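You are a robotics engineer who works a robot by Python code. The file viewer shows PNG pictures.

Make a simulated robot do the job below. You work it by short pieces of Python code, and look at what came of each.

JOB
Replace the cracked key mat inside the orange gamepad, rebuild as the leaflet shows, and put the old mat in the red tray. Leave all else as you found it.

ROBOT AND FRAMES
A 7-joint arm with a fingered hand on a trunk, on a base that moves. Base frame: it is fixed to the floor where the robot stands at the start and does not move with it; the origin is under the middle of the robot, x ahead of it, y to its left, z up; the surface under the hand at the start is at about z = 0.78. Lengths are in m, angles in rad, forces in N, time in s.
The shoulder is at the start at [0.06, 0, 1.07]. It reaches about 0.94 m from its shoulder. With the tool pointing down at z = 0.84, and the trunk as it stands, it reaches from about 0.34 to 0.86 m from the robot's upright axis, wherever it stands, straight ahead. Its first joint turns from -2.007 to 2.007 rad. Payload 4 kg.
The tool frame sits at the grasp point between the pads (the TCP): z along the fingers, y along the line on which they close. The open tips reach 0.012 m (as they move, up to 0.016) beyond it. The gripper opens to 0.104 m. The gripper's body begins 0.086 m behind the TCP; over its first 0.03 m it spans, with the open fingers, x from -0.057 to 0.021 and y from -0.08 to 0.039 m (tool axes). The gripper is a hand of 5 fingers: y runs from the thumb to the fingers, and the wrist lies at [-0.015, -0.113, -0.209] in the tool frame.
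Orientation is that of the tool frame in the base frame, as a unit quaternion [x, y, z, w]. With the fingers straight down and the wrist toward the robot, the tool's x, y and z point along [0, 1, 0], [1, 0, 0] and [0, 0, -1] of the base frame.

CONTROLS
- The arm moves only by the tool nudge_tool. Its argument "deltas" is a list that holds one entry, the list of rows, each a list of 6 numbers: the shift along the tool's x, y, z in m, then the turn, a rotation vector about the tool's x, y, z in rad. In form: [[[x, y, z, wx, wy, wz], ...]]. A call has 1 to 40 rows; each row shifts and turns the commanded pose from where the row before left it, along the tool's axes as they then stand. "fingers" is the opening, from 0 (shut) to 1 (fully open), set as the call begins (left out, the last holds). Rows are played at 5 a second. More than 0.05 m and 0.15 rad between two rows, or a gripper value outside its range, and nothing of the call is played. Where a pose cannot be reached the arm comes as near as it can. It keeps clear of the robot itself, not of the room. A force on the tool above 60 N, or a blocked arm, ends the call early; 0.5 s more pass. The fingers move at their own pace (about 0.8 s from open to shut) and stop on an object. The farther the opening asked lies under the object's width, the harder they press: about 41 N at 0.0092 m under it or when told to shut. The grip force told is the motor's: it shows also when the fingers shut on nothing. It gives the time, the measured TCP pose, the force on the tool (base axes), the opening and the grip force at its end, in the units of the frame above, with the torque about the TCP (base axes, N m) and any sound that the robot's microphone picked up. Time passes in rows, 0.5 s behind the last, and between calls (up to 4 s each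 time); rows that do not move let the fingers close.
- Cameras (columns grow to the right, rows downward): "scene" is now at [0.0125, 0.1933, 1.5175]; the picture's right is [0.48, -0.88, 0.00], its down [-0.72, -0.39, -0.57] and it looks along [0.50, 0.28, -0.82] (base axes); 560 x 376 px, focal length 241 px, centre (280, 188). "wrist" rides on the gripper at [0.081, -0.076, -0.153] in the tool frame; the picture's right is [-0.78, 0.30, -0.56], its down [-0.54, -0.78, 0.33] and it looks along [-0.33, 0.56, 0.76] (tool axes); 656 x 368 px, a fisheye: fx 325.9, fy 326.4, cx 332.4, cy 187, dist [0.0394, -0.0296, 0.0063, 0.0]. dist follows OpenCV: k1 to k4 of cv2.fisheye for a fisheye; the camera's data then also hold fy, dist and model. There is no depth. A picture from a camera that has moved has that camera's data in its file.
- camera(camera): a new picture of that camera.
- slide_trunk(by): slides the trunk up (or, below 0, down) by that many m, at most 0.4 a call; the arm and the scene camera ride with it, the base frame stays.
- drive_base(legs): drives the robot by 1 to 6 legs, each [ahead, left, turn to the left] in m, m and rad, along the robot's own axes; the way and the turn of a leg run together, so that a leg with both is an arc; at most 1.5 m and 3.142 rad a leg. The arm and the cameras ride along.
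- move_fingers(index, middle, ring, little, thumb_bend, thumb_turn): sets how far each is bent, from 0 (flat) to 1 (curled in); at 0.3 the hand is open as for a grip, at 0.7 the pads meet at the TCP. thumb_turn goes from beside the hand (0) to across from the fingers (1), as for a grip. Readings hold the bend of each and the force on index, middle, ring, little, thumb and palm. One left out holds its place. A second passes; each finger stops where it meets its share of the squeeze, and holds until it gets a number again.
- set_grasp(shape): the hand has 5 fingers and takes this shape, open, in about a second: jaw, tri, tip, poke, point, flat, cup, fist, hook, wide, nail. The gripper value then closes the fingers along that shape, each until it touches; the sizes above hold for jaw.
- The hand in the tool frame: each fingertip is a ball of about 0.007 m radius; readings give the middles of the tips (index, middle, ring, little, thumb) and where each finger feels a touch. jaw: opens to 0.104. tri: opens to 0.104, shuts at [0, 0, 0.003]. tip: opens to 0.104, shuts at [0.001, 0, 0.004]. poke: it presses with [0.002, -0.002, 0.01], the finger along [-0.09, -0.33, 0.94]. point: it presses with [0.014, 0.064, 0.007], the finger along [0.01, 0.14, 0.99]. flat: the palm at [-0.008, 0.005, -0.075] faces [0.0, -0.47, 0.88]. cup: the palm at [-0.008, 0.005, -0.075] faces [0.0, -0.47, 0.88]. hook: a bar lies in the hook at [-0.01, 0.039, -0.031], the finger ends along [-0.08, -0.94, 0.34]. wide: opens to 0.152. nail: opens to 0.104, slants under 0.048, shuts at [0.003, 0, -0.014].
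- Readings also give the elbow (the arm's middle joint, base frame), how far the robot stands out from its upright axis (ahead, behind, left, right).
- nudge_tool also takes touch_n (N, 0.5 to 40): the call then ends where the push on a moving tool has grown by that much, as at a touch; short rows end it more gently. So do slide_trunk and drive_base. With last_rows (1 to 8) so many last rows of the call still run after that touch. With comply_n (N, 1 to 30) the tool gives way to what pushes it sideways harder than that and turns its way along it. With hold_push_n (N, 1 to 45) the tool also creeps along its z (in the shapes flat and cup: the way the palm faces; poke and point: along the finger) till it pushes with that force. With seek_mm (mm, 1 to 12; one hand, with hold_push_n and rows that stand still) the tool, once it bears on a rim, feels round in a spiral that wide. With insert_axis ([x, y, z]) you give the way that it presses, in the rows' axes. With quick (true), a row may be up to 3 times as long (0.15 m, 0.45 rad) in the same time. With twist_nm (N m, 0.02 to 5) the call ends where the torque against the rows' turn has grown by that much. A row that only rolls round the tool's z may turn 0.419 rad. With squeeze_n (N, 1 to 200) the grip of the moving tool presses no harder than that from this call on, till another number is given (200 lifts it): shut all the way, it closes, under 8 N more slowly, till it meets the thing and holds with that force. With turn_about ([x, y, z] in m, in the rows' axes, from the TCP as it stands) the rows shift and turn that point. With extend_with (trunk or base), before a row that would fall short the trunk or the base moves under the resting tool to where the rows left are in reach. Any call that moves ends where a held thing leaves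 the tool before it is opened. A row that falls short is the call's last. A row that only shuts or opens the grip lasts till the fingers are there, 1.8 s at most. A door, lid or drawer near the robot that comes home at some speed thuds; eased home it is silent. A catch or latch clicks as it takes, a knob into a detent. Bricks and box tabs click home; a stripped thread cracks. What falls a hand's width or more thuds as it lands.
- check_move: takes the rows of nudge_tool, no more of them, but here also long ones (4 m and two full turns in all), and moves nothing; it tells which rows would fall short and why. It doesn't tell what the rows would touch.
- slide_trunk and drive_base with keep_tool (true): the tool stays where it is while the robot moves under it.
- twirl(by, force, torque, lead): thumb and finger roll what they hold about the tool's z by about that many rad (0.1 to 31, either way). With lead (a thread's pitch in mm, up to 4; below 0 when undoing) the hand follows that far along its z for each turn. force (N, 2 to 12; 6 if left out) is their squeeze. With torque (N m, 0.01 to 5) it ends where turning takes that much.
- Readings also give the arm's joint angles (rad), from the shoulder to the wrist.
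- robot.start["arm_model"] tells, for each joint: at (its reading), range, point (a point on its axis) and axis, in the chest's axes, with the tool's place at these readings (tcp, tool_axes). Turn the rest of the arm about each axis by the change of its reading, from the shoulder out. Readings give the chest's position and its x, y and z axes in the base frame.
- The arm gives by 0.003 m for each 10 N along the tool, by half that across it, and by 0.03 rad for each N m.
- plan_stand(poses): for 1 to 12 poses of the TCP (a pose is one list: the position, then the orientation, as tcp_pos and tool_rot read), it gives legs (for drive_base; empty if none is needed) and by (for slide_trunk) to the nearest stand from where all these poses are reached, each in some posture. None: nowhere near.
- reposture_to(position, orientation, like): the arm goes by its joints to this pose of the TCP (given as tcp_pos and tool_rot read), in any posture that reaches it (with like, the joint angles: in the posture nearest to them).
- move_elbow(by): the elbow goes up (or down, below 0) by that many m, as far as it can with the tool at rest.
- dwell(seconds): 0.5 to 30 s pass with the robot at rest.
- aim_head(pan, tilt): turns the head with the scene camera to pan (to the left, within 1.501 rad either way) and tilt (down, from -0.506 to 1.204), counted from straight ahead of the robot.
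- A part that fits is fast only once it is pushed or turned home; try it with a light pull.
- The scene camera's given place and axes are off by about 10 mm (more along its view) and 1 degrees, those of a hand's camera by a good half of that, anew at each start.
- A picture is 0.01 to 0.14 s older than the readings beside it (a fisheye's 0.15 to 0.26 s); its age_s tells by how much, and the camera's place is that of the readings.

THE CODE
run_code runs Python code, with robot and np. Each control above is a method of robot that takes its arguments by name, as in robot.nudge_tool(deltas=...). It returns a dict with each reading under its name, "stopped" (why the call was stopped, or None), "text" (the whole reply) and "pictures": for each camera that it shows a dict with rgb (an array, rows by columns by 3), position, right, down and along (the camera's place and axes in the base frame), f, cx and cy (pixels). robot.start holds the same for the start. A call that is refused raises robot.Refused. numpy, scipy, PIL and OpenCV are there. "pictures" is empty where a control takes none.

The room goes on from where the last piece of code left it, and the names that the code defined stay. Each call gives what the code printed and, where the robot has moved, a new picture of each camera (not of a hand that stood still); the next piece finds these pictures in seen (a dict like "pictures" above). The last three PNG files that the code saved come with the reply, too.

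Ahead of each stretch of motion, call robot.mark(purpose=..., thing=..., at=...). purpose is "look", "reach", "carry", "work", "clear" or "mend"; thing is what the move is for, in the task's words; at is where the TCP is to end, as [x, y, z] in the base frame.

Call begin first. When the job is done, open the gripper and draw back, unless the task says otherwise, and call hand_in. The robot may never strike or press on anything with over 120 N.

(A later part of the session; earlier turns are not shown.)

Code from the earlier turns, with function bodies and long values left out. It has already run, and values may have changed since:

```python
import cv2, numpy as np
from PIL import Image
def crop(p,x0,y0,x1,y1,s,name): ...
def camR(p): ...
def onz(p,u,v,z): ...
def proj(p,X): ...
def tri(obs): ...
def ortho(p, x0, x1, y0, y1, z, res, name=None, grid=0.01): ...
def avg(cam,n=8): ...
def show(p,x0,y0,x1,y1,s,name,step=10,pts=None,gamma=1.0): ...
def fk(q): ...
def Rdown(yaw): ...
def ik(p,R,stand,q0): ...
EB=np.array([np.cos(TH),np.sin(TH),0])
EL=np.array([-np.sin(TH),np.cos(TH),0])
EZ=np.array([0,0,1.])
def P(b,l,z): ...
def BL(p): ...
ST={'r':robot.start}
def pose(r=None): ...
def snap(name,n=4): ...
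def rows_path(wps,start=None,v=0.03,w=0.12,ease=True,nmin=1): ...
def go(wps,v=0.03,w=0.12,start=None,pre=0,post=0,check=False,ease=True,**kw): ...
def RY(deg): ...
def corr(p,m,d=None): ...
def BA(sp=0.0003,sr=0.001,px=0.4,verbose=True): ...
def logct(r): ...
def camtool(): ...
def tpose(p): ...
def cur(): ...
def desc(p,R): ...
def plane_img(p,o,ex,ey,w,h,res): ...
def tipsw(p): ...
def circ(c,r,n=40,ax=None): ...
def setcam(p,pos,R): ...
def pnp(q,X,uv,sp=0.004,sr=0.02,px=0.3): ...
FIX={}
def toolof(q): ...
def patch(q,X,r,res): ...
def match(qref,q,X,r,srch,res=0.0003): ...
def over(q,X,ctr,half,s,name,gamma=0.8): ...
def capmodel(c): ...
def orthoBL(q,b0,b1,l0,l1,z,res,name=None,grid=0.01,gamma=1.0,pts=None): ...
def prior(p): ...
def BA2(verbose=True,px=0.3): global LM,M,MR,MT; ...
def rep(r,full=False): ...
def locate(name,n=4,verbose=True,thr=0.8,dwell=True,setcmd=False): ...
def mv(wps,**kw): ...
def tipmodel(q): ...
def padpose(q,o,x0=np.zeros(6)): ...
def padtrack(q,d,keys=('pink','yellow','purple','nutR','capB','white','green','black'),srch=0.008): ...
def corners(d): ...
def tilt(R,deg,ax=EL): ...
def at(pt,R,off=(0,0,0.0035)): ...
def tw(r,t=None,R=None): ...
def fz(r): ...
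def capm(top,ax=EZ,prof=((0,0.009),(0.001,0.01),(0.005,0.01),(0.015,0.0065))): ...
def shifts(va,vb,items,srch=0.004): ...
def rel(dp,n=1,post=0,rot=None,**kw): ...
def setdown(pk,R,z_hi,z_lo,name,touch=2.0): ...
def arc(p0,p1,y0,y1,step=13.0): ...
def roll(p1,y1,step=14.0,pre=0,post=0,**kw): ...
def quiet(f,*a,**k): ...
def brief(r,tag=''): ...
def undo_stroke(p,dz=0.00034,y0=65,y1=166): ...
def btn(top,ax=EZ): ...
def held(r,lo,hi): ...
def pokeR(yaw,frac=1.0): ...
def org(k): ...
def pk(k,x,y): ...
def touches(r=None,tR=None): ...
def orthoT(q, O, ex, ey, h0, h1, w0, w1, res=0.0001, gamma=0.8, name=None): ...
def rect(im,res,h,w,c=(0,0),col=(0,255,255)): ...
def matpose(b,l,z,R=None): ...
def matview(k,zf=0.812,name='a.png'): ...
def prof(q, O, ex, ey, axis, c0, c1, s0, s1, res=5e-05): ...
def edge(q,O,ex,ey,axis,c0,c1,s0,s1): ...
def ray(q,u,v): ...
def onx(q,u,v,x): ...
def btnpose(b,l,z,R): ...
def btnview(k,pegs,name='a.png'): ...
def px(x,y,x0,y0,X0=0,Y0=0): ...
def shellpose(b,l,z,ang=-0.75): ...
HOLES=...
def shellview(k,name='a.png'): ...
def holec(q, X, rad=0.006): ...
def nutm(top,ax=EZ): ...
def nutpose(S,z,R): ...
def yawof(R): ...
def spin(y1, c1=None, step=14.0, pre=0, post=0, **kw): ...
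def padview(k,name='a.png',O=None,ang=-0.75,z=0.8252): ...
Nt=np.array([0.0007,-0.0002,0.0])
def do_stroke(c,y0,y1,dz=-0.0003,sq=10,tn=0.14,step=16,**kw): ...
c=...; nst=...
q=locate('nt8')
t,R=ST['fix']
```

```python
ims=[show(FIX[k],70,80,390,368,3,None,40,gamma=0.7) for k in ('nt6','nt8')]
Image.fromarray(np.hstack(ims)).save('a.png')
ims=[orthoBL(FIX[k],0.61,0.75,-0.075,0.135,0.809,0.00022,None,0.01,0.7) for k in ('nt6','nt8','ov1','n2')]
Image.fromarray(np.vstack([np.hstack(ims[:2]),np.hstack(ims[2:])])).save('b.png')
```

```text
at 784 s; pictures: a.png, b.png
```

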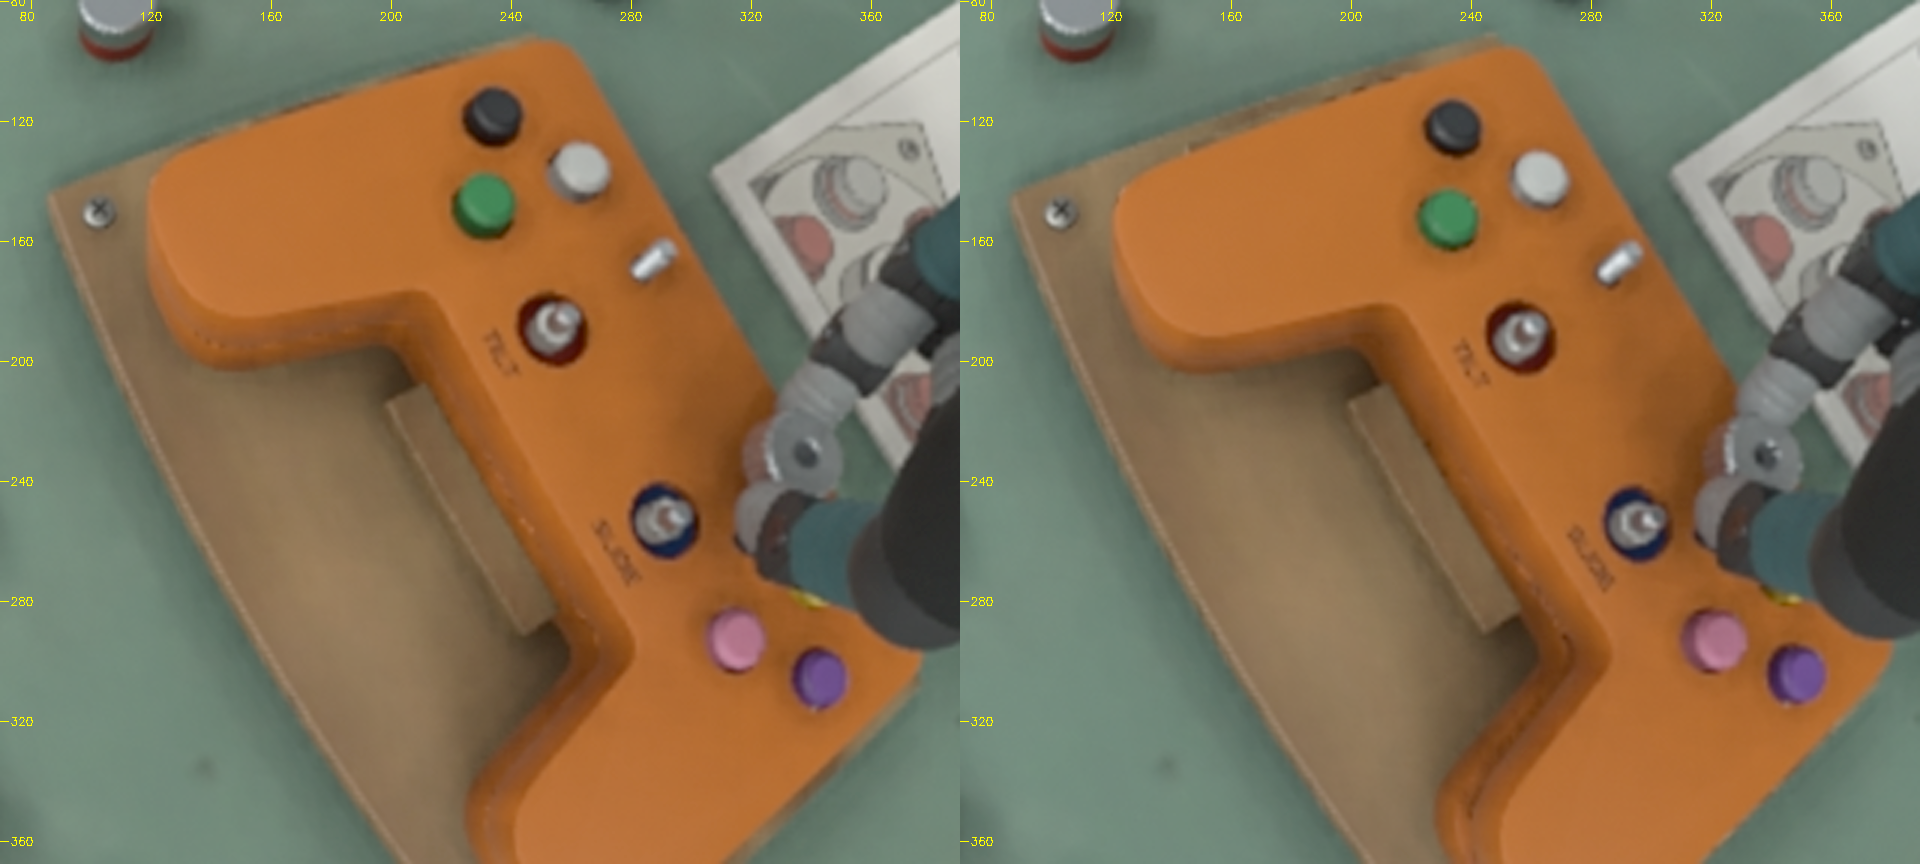

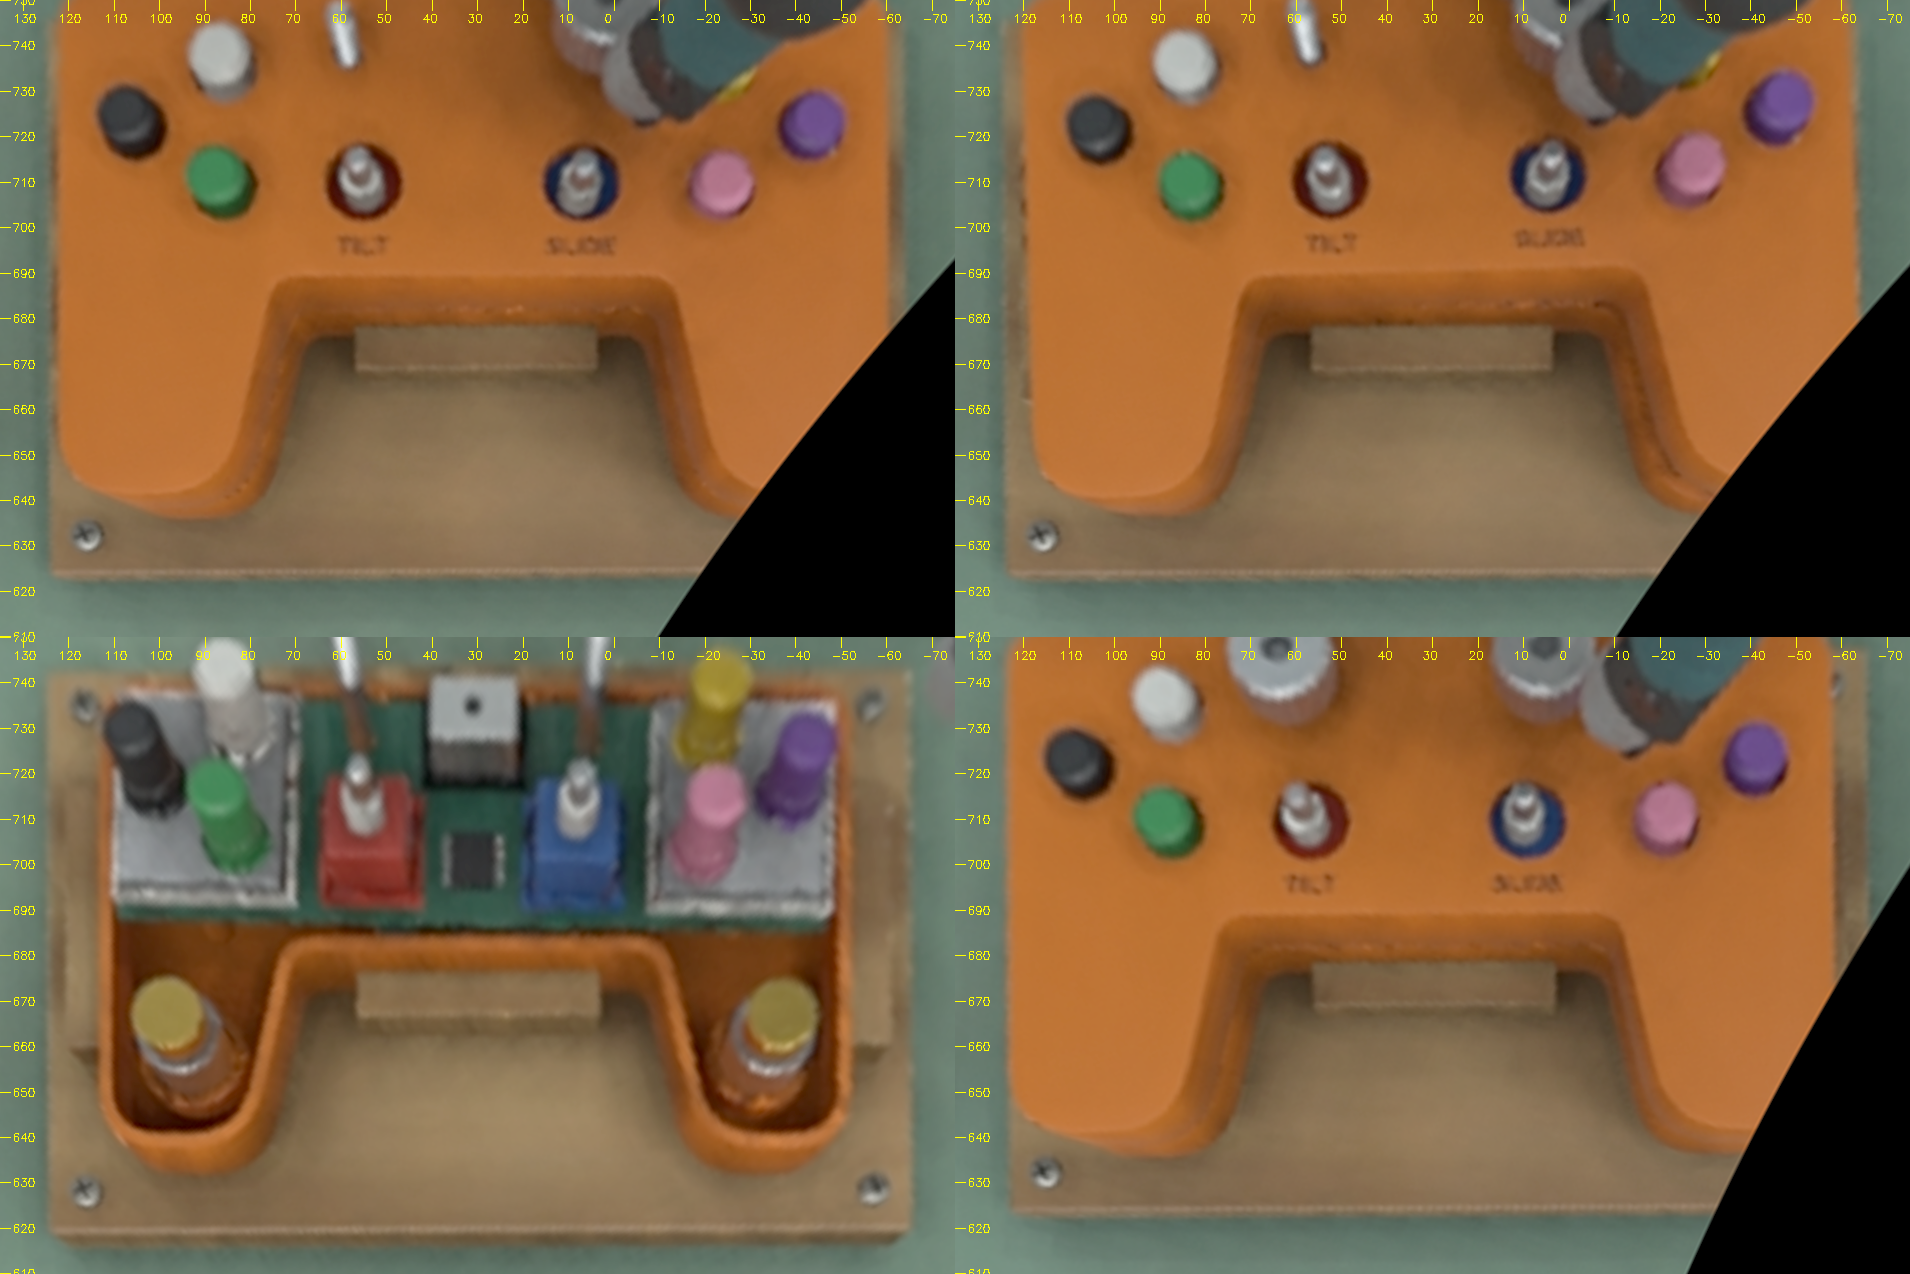

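```python
ST['cmd']=ST['fix']
c=P(0.7280,0.0045,0.8432)
t,R=ST['cmd']
r=rel(c-R@Nt-t,n=2,post=1,fingers=0.245)
q=locate('nt9',setcmd=True)
r=spin(162,c,step=21)
q=locate('nt10',setcmd=True);print(fz(ST['r']))
Image.fromarray(np.vstack([padview('nt9',None),padview('nt10',None),padview('nt5',None)])).save('a.png')
ims=[show(FIX[k],150,90,390,340,4,None,40,gamma=0.7) for k in ('nt5','nt10')]
Image.fromarray(np.hstack(ims)).save('b.png')
```

```text
t 784.7 bl [0.7299 0.001  0.8434] yaw 53.8 zax [-0.0074  0.0037] F [-0.1  0.1 -0.5] T [-0.03 -0.01 -0.05] gap 0.0247 grip 0.1 ff [0.0, 0.0] tips [0.0014, 0.0195, 0.0038] [-0.0001, -0.0199, 0.0031] stop None
nt9 FIX bl [0.7291 0.0024 0.8432] yaw 53.94 zax(bl) [-0.0082  0.0022 -1.    ] d [-0.0002  0.0008 -0.0004] vs cmd [ 0.0005 -0.0016 -0.    ] 
    s1:0.1 spot2:0.2 m1:0.2 m2:0.3 redw:0.2
t 787.2 bl [0.7295 0.0033 0.8429] yaw 161.9 zax [-0.0063  0.0006] F [ 0.3  0.5 -0.5] T [-0.   -0.01  0.02] gap 0.0246 grip 0.1 ff [0.0, 0.0] tips [-0.0001, 0.0194, 0.0045] [-0.0001, -0.0199, 0.0031] stop None
nt10 FIX bl [0.7293 0.0046 0.8435] yaw 161.78 zax(bl) [-0.0072  0.0002 -1.    ] d [-0.0002  0.0002  0.0004] vs cmd [ 0.001  -0.0006  0.0003] 
    spot1:0.2 spot2:0.2 gchip:0.1
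[ 0.2093 -0.5103  0.24  ]
at 788 s; pictures: scene, wrist, a.png, b.png
```

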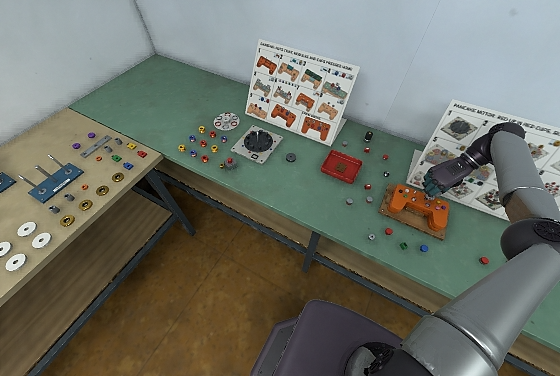

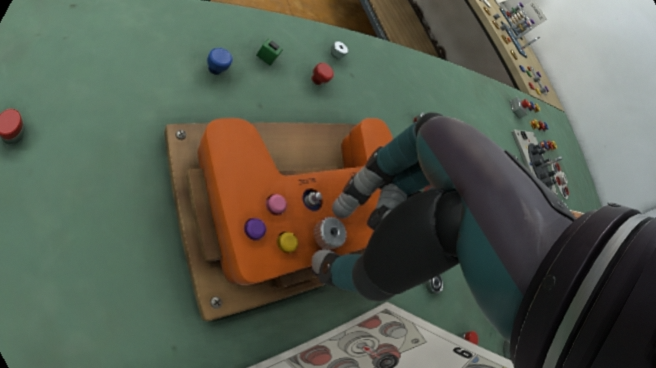

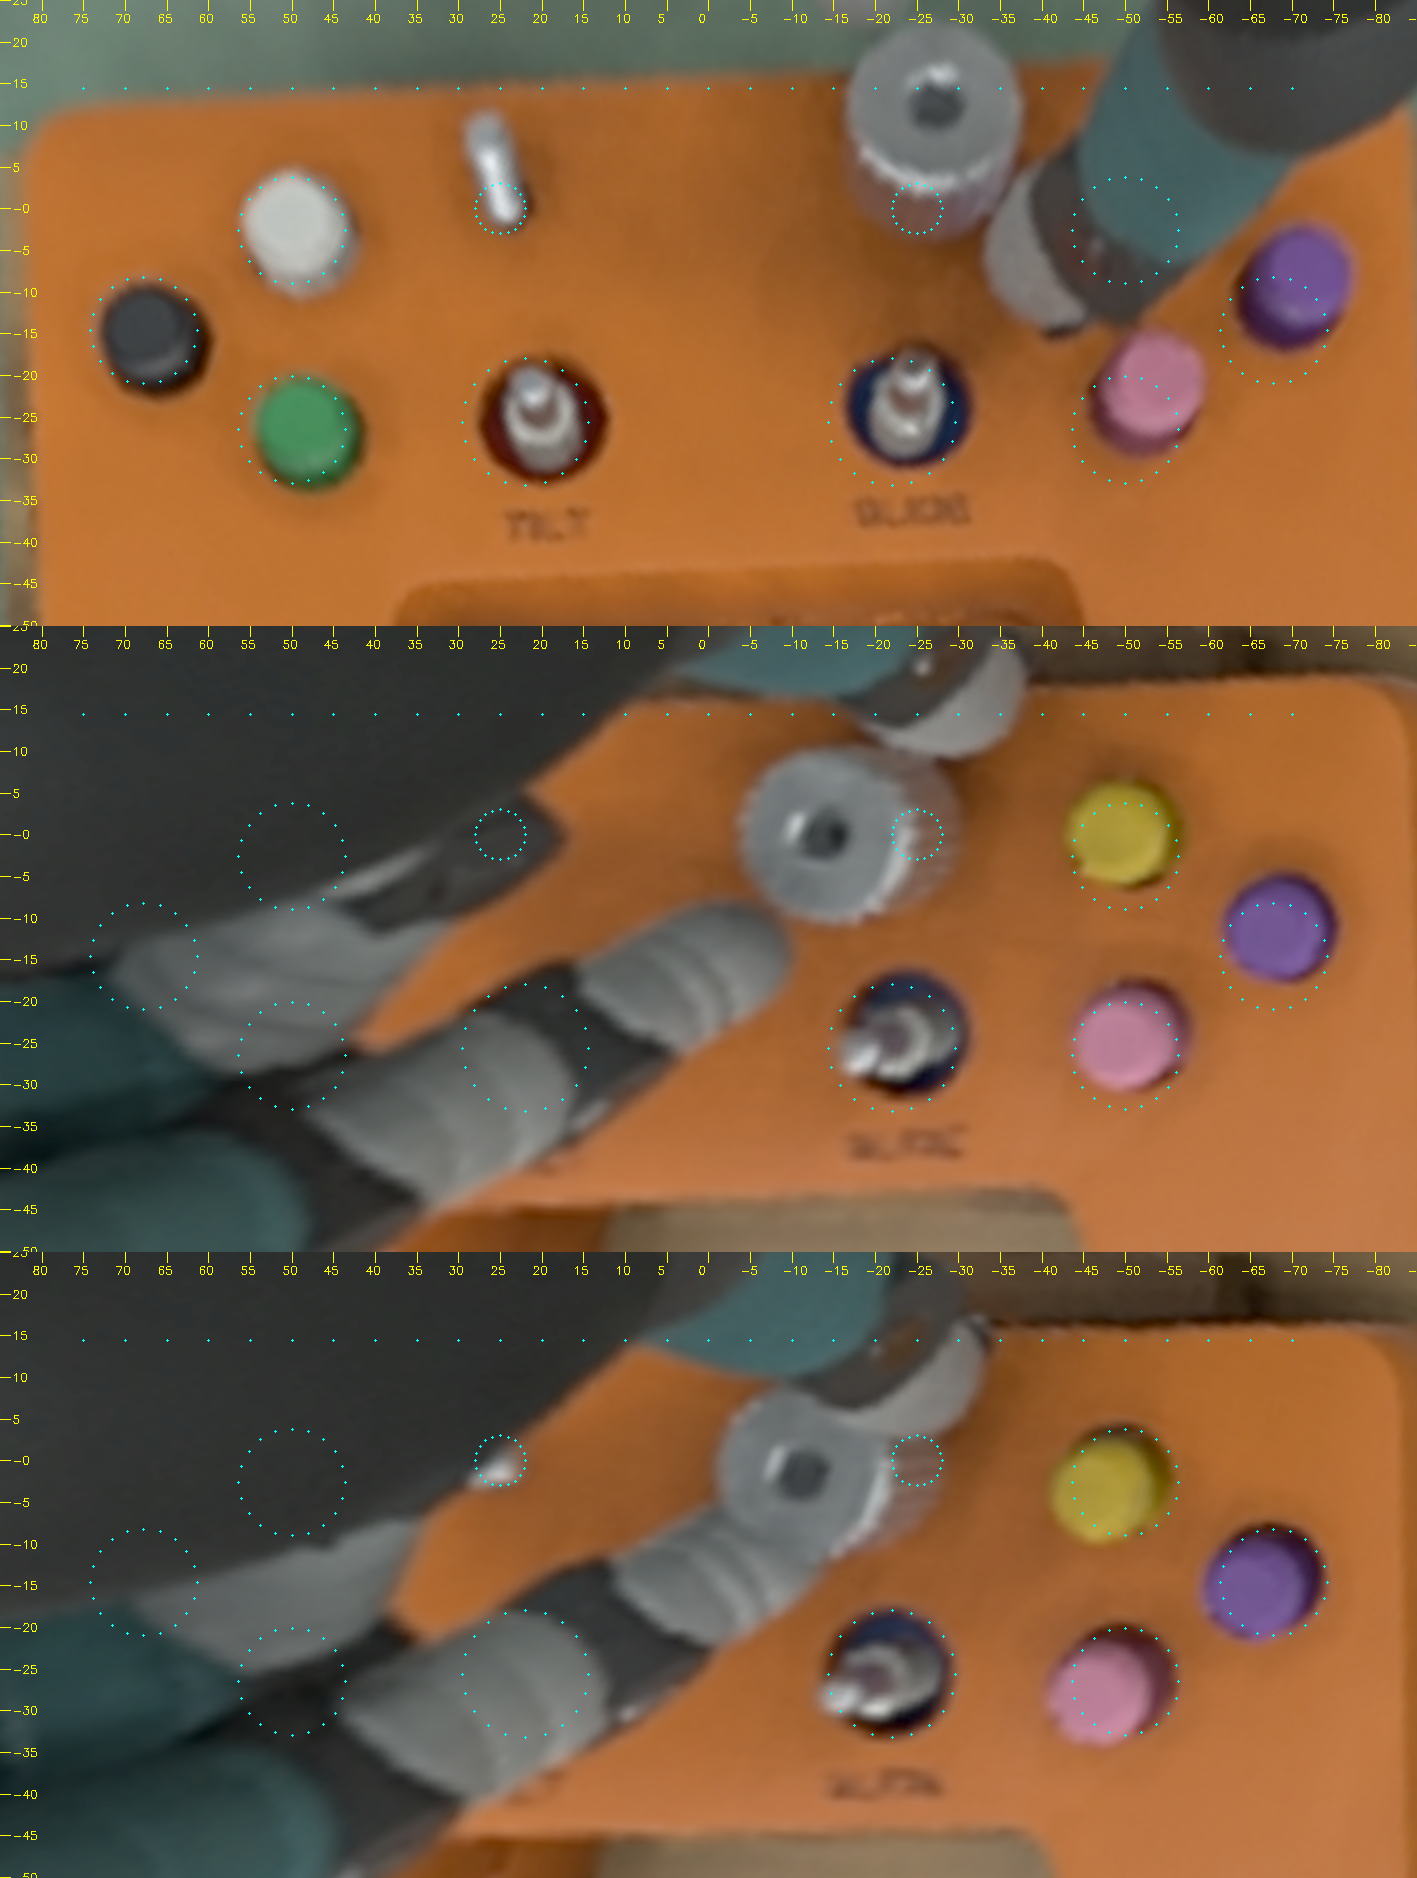

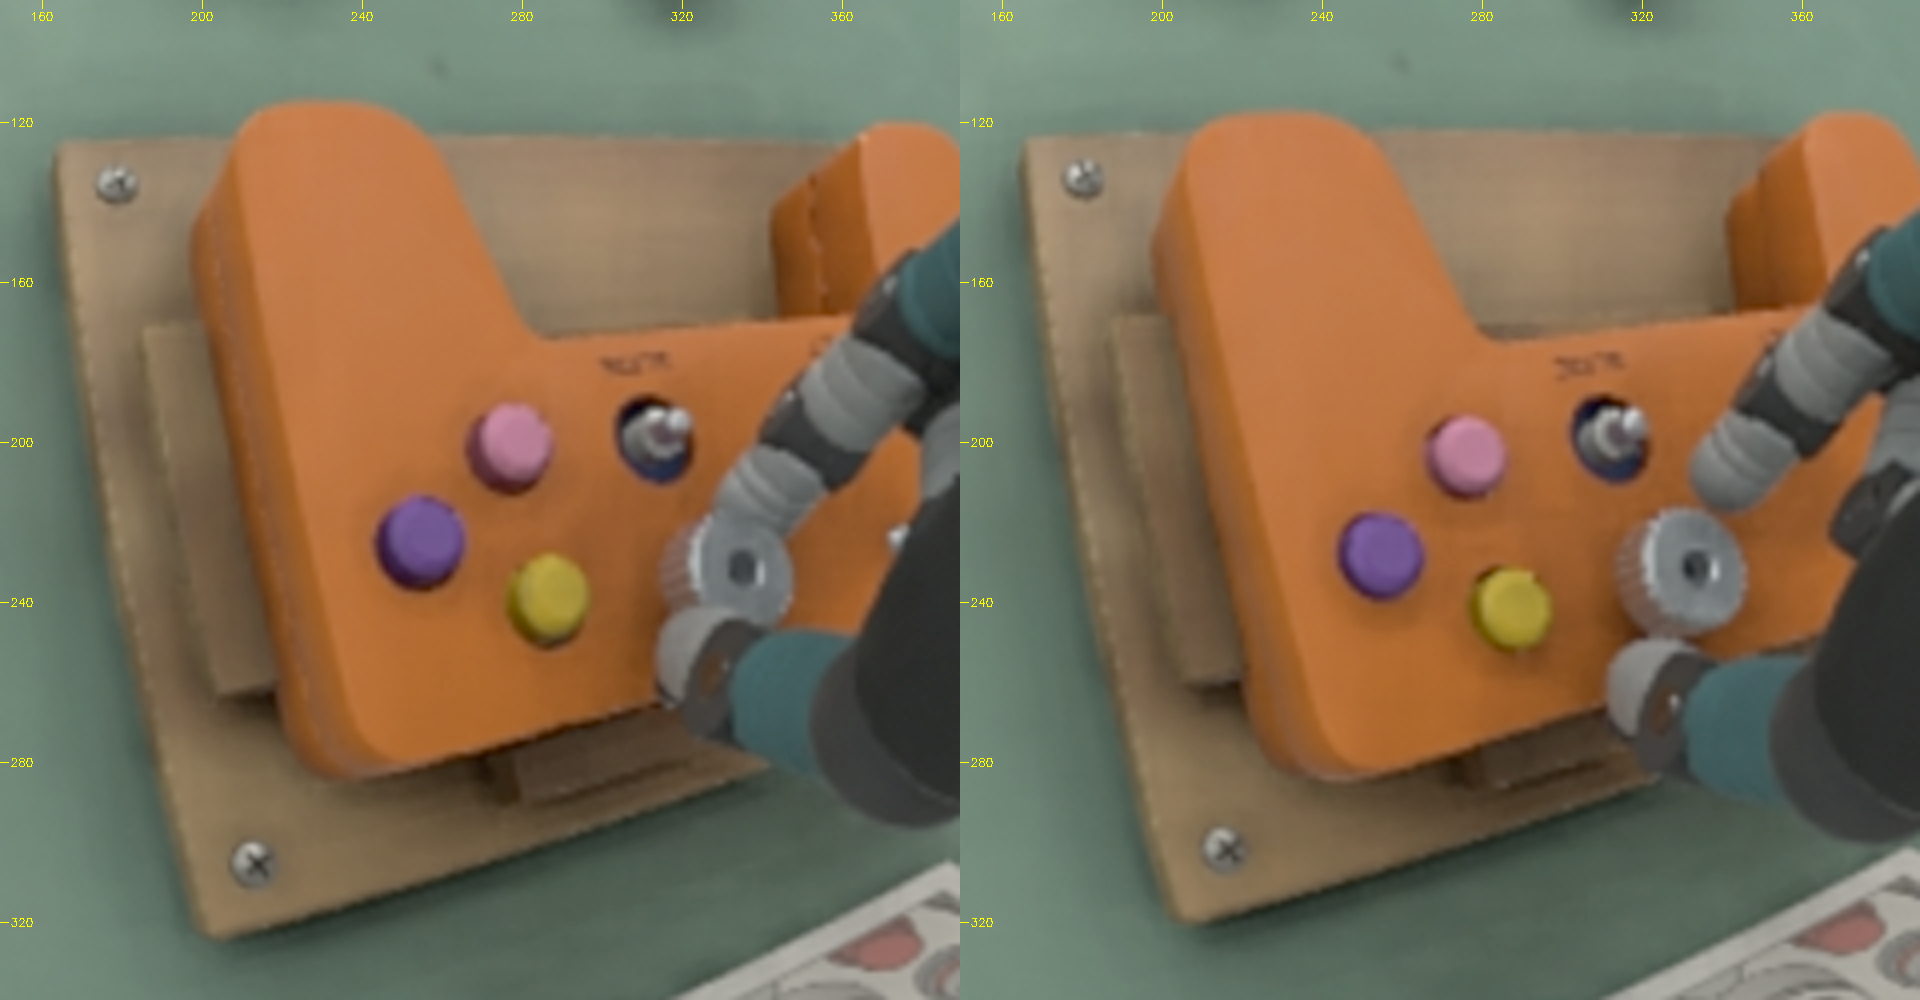

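```python
def crop(k,X,h=22,s=12):
    q=FIX[k];uv=proj(q,X);x0,y0=int(uv[0])-h,int(uv[1])-h
    im=show(q,x0,y0,x0+2*h,y0+2*h,s,None,10,pts=proj(q,np.vstack([circ(X,0.0094,28,EZ),circ(X,0.003,12,EZ)])),gamma=0.8)
    cv2.putText(im,k,(420,510),0,0.8,(255,255,255),2);return im
X=P(0.7271,0.0044,0.842)
ims=[crop(k,X) for k in ('nt9','nt10')]
for k in ('n1','n2','n3','b5','b6','b1','b2'):
    print(k,BL(FIX[k]['position']),proj(FIX[k],P(0.7268,0.0552,0.8397)).round(),proj(FIX[k],P(0.7265,0.0055,0.8397)).round())
ims+=[crop('nt6',P(0.7266,0.0056,0.843))]
ims2=[crop(k,P(0.7268,0.0552,0.8397)) for k in ('n1','n2')]+[crop('n1',P(0.7265,0.0055,0.8397))]
Image.fromarray(np.vstack([np.hstack(ims),np.hstack(ims2)])).save('a.png')
```

```text
n1 [ 0.6412 -0.083   1.0163] [341. 184.] [319. 242.]
n2 [0.6074 0.0124 1.0072] [295. 167.] [326. 239.]
n3 [0.6053 0.0108 0.9932] [304. 157.] [336. 232.]
b5 [ 0.6208 -0.0605  1.0189] [356. 176.] [358. 242.]
b6 [ 0.4725 -0.1308  0.9373] [499. 152.] [520. 193.]
b1 [ 0.6177 -0.0524  1.0273] [353. 186.] [358. 251.]
b2 [ 0.6214 -0.0537  1.0179] [352. 180.] [357. 247.]
at 788 s; pictures: a.png
```

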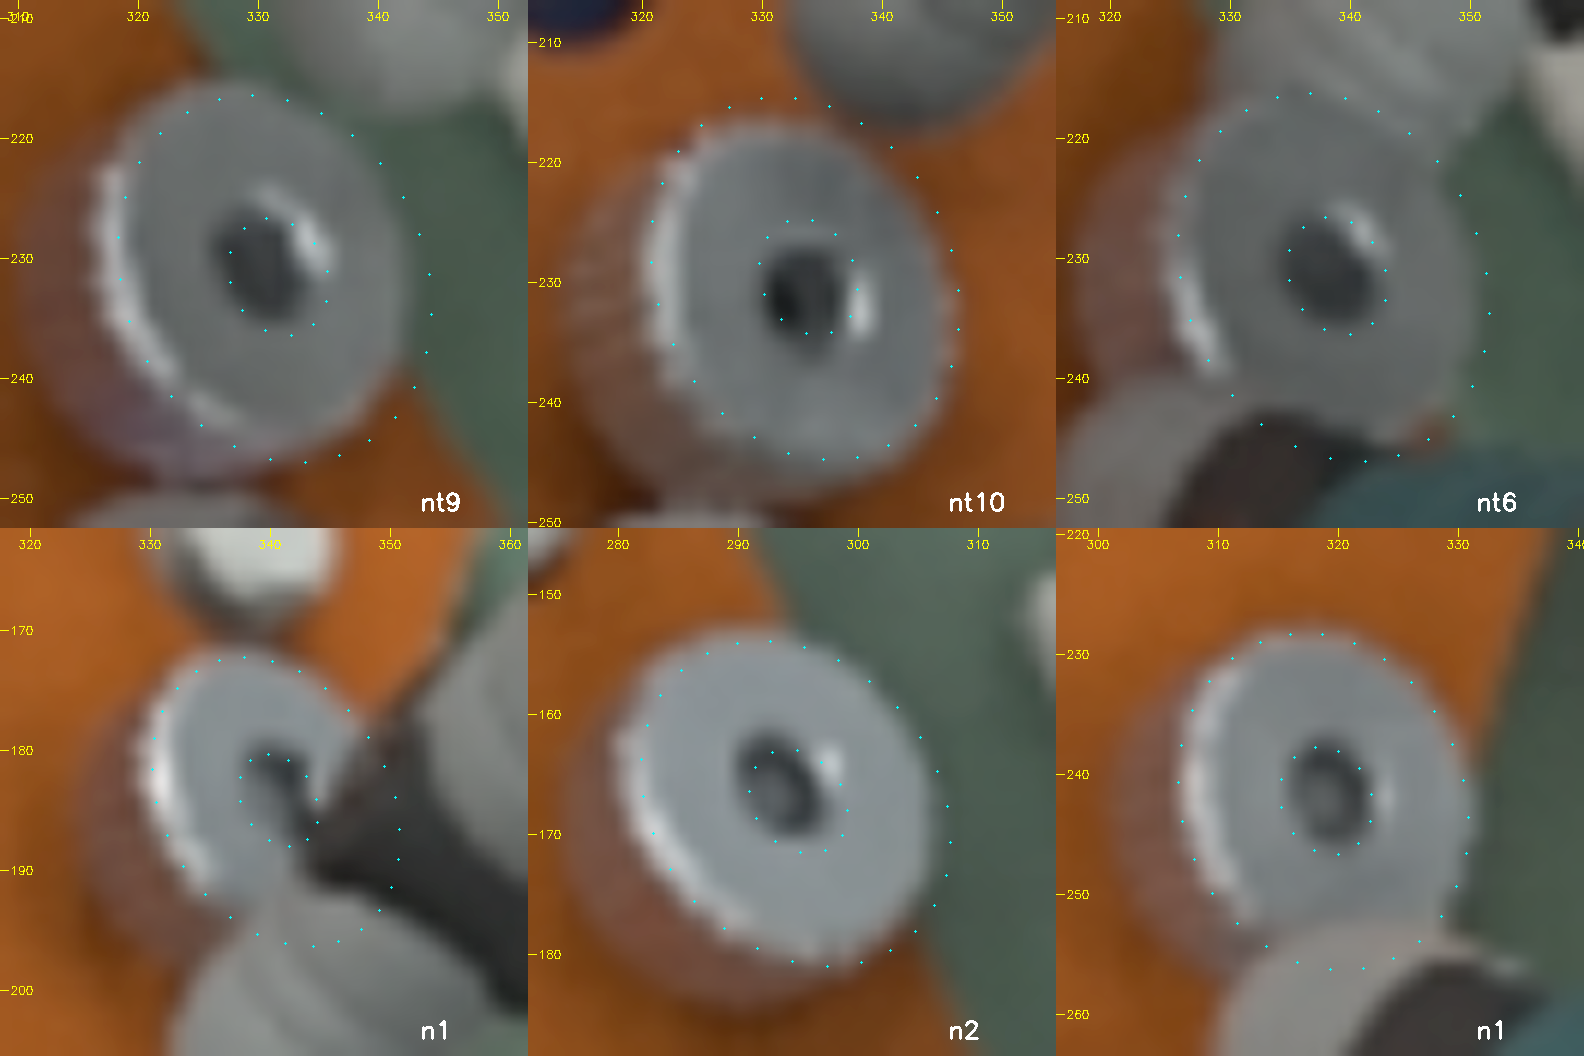

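```python
X=P(0.7271,0.0044,0.842)
u9=proj(FIX['nt9'],X)+[-1.4,-0.8];u10=proj(FIX['nt10'],X)+[-0.4,1.6]
Y,e=tri([(FIX['nt9'],*u9),(FIX['nt10'],*u10)]);print(BL(Y),np.round(e,1).tolist())
Xl=P(0.7268,0.0552,0.8397)
Y2,e=tri([(FIX['n1'],*(proj(FIX['n1'],Xl)+[-0.3,-0.8])),(FIX['n2'],*(proj(FIX['n2'],Xl)+[-1.2,-0.6]))]);print(BL(Y2),np.round(e,1).tolist())
ims=[orthoBL(FIX[k],0.62,0.70,-0.075,0.045,0.809,0.00015,None,0.005,0.7) for k in ('nt9','nt10','ov1','nt6')]
Image.fromarray(np.vstack([np.hstack(ims[:2]),np.hstack(ims[2:])])).save('b.png')
```

```text
[0.7278 0.0051 0.8403] [[0.0, -0.0], [-0.0, -0.0]]
[0.7265 0.0559 0.8393] [[-0.1, 0.0], [0.1, -0.1]]
at 788 s; pictures: b.png
```

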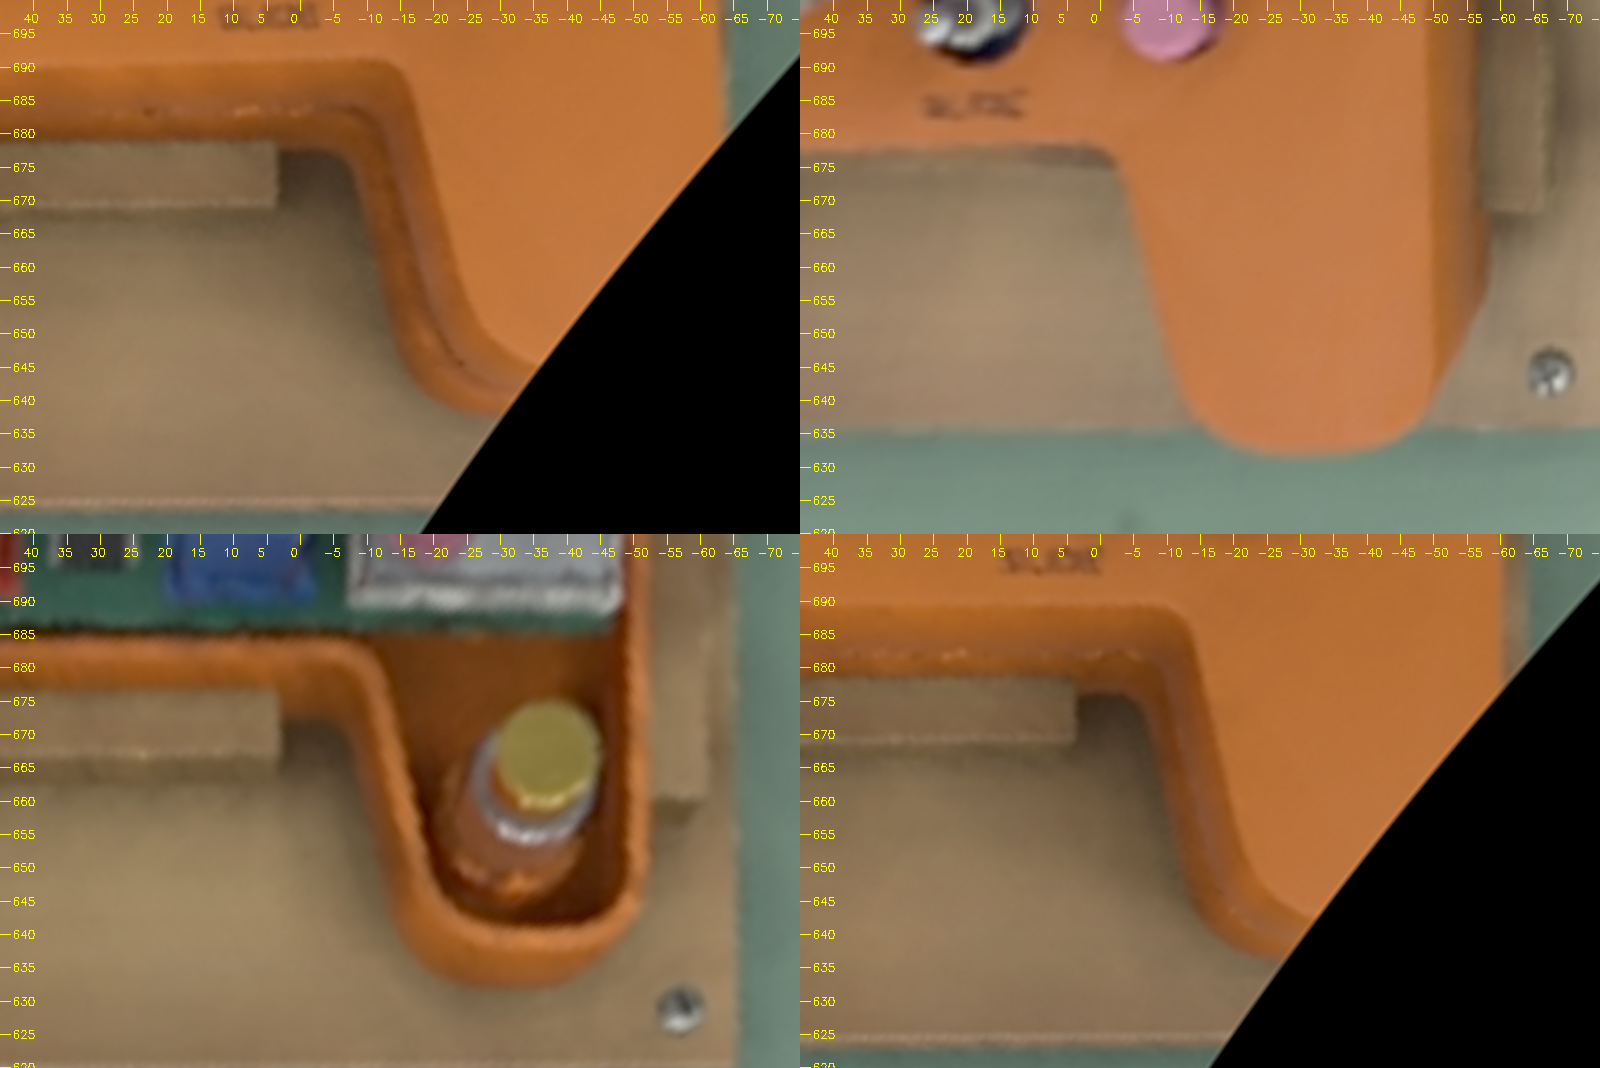

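```python
t,R=ST['cmd'];RH=RY(114);ph=P(0.655,-0.0352,0.8115)
robot.mark(purpose='mend',thing='top shell (square it on the bottom shell)',at=[float(x) for x in ph])
r=mv([(t+0.011*EZ,R)],v=0.008,ease=False)
r=mv([(P(0.68,-0.022,0.853),RY(126)),(ph+0.03*EZ,RH),(ph+0.012*EZ,RH),(ph,RH)],v=0.018,w=0.14,fingers=0.49)
q=locate('sq1',setcmd=True);print(fz(ST['r']));tw(ST['r'],*ST['fix']);touches()
show(q,240,150,420,330,5,'a.png',20,gamma=0.7)
```

```text
t 788.6 bl [0.7312 0.0033 0.853 ] yaw 161.9 zax [-0.0063  0.0006] F [-0.   0.4  0.7] T [ 0.   -0.02  0.01] gap 0.0246 grip 0.1 ff [0.0, 0.1] tips [-0.0001, 0.0194, 0.0045] [-0.0001, -0.0199, 0.0031] stop None
t 791.1 bl [ 0.6545 -0.0365  0.8114] yaw 114.1 zax [ 0.002  -0.0004] F [ 0.3  0.3 -0.3] T [-0.03  0.   -0.02] gap 0.0496 grip 0.0 ff [0.0, 0.0] tips [0.0001, 0.0329, 0.0042] [0.0004, -0.0329, 0.0035] stop None
sq1 FIX bl [ 0.6552 -0.0359  0.8119] yaw 114.00 zax(bl) [ 0.0021 -0.0001 -1.    ] d [0.0006 0.0001 0.0002] vs cmd [ 0.0002 -0.0007  0.0004] 
    s1:0.1 s2:0.3 spot1:0.1 spot2:0.1 m2:0.5 redw:0.4 gchip:0.3
[-0.1998  0.1703 -0.16  ]
bend [0.5, 0.93, 0.95, 0.96, 0.52, 1.0] ff [0.1, 0.1, 0.1, 0.0, 0.0, 0.0] F [0.1, 0.2, 0.1]
[[ 0.6543 -0.003   0.8077]
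 [ 0.664  -0.0392  0.8601]
 [ 0.6799 -0.0417  0.867 ]
 [ 0.6908 -0.0427  0.8731]
 [ 0.6555 -0.0688  0.8084]]
at 792 s; pictures: scene, wrist, a.png
```

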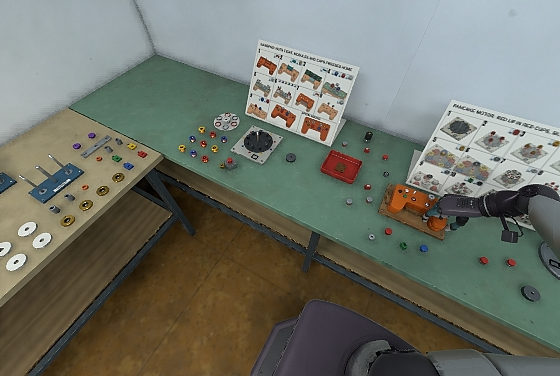

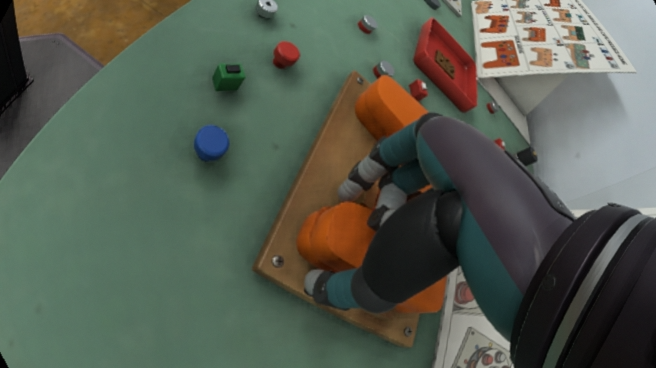

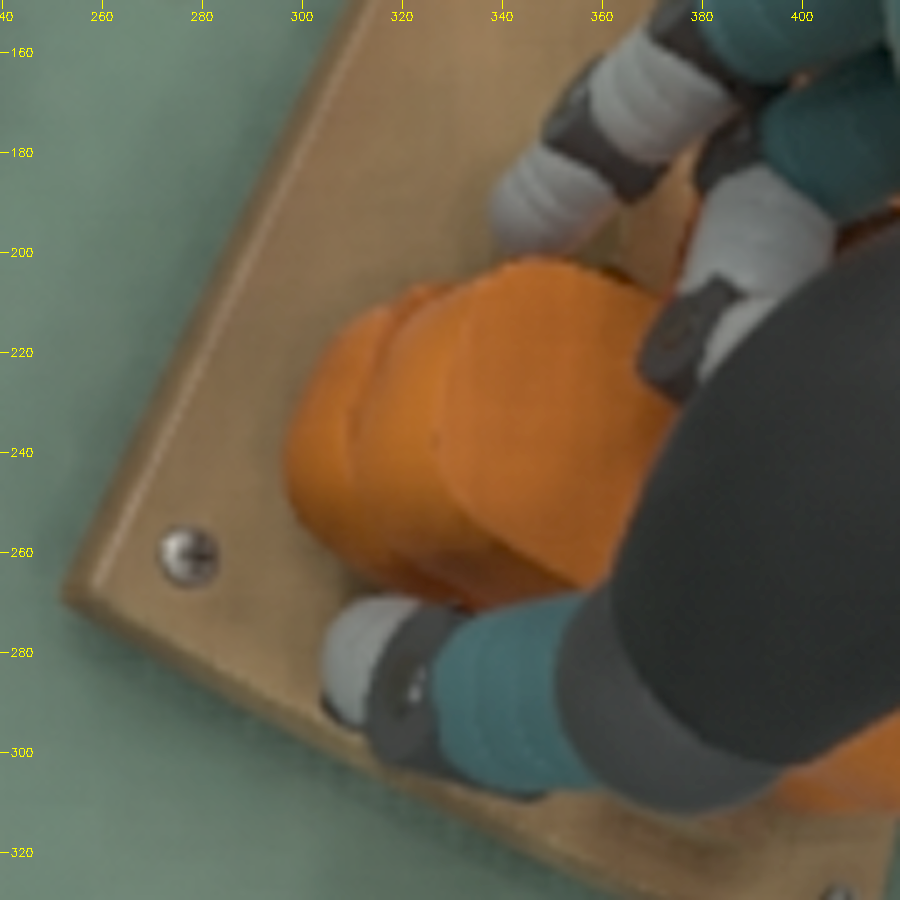

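```python
r=rep(robot.nudge_tool(deltas=[[[0.]*6]*3],fingers=0.0,squeeze_n=6))
q=locate('sq2',setcmd=True);print(fz(ST['r']));touches()
show(q,240,150,420,330,5,'a.png',20,gamma=0.7)
```

```text
t 793.5 bl [ 0.6544 -0.036   0.8112] yaw 114.1 zax [ 0.002  -0.0004] F [-0.9  0.7 -0.4] T [0.02 0.05 0.06] gap 0.0333 grip 5.7 ff [6.5, 4.7] tips [0.0001, 0.023, 0.0039] [-0.0005, -0.0241, 0.0027] stop None
    mean force: [-0.69, 0.55, -0.08]
    touch: [[-0.0015, 0.019, 0.0035], -, -, -, [0.0006, -0.0195, 0.0029]]
sq2 FIX bl [ 0.655  -0.0353  0.8117] yaw 114.04 zax(bl) [ 0.0023  0.0003 -1.    ] d [0.0005 0.0002 0.0001] vs cmd [-0.0002  0.0006 -0.0002] 
    s1:0.1 s2:0.3 spot1:0.2 spot2:0.2 m2:0.3 redw:0.4 gchip:0.3
[-1.3057  2.0095 -0.02  ]
  touch ('-0.0022', '0.0197', '0.0044') [ 0.6567 -0.0155  0.8073]
  touch ('0.0', '-0.0194', '0.0031') [ 0.6555 -0.0547  0.8086]
at 794 s; pictures: scene, wrist, a.png
```

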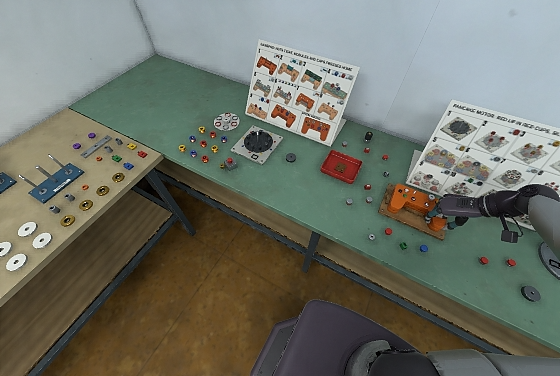

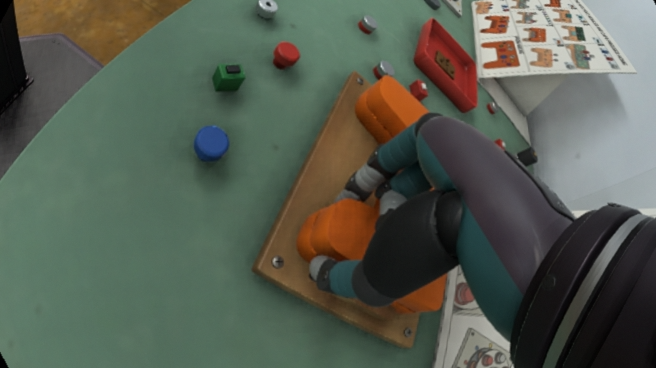

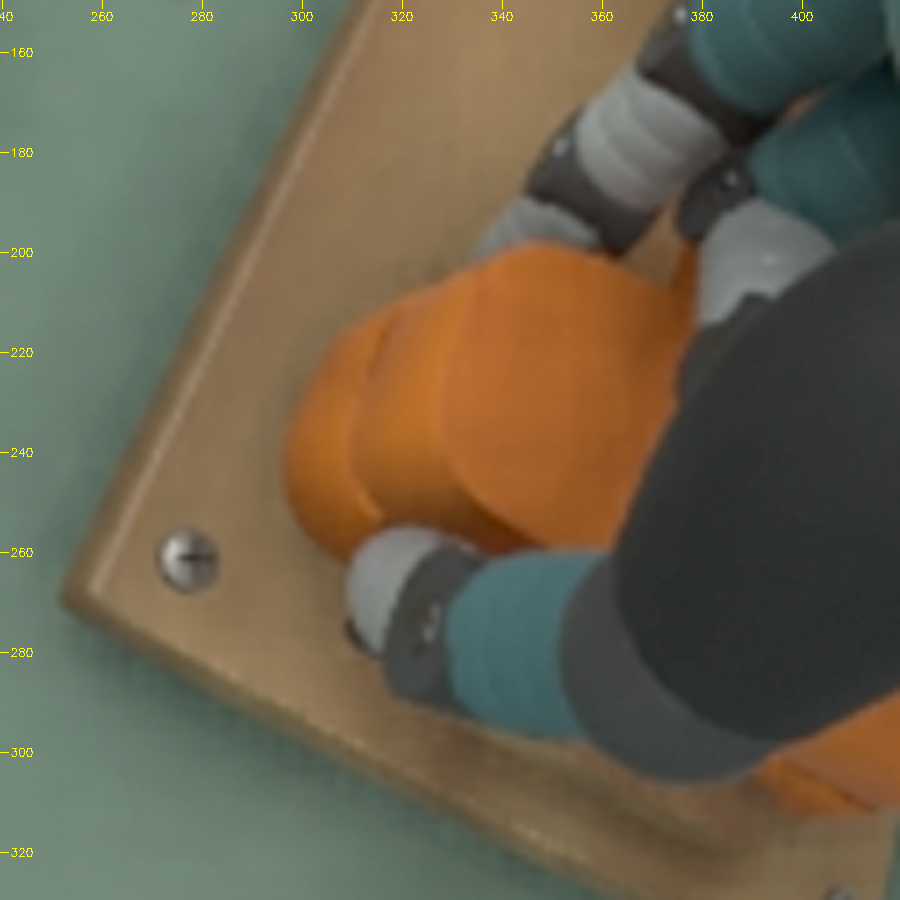

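```python
t,R=ST['cmd']
r=rep(robot.nudge_tool(deltas=[[[0.]*6]],fingers=0.47))
q=locate('sq3',setcmd=True);t,R=ST['cmd']
show(q,240,50,460,330,4,'b.png',20,gamma=0.7)
cN=P(0.7275,0.005,0.8545);R1=RY(162)
robot.mark(purpose='reach',thing='right nut',at=[float(x) for x in cN-0.0135*EZ])
r=mv([(t+0.012*EZ,R),(t+0.034*EZ,R),(P(0.685,-0.02,0.856),RY(130)),(cN-R1@Nt,R1)],v=0.018,w=0.14)
q=locate('nt11',setcmd=True)
Image.fromarray(np.vstack([padview('nt11',None),padview('nt5',None)])).save('a.png')
ims=[show(FIX[k],150,90,390,340,4,None,40,gamma=0.7) for k in ('nt4','nt11')]
Image.fromarray(np.hstack(ims)).save('c.png')
```

```text
t 795.4 bl [ 0.6562 -0.0369  0.8097] yaw 114.1 zax [ 0.002  -0.0004] F [-0.2  0.9 -0.6] T [-0.01  0.05  0.02] gap 0.0484 grip 0.1 ff [0.1, 0.0] tips [0.0002, 0.032, 0.0037] [-0.0001, -0.0318, 0.0026] stop None
    mean force: [-0.61, 0.33, -0.22]
sq3 FIX bl [ 0.6555 -0.0355  0.8111] yaw 113.96 zax(bl) [ 0.0019  0.0002 -1.    ] d [-0.0004  0.0005  0.0007] vs cmd [ 0.0005 -0.0002 -0.0006] 
    s1:0.1 s2:0.2 spot1:0.4 spot2:0.1 m2:0.1 redw:0.3 gchip:0.2
t 798.5 bl [0.7275 0.0055 0.8543] yaw 162.2 zax [ 0.0024 -0.0015] F [ 0.8  0.  -0.2] T [0. 0. 0.] gap 0.0487 grip 0.1 ff [0.0, 0.1] tips [0.0002, 0.032, 0.0037] [-0.0001, -0.0318, 0.0026] stop None
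nt11 FIX bl [0.728  0.0056 0.8547] yaw 162.06 zax(bl) [ 0.0016 -0.0025 -1.    ] d [-0.0001  0.0001  0.0004] vs cmd [ 0.0002 -0.0001  0.0002] 
    spot1:0.2 spot2:0.0 gchip:0.1
at 799 s; pictures: scene, wrist, b.png, a.png, c.png
```

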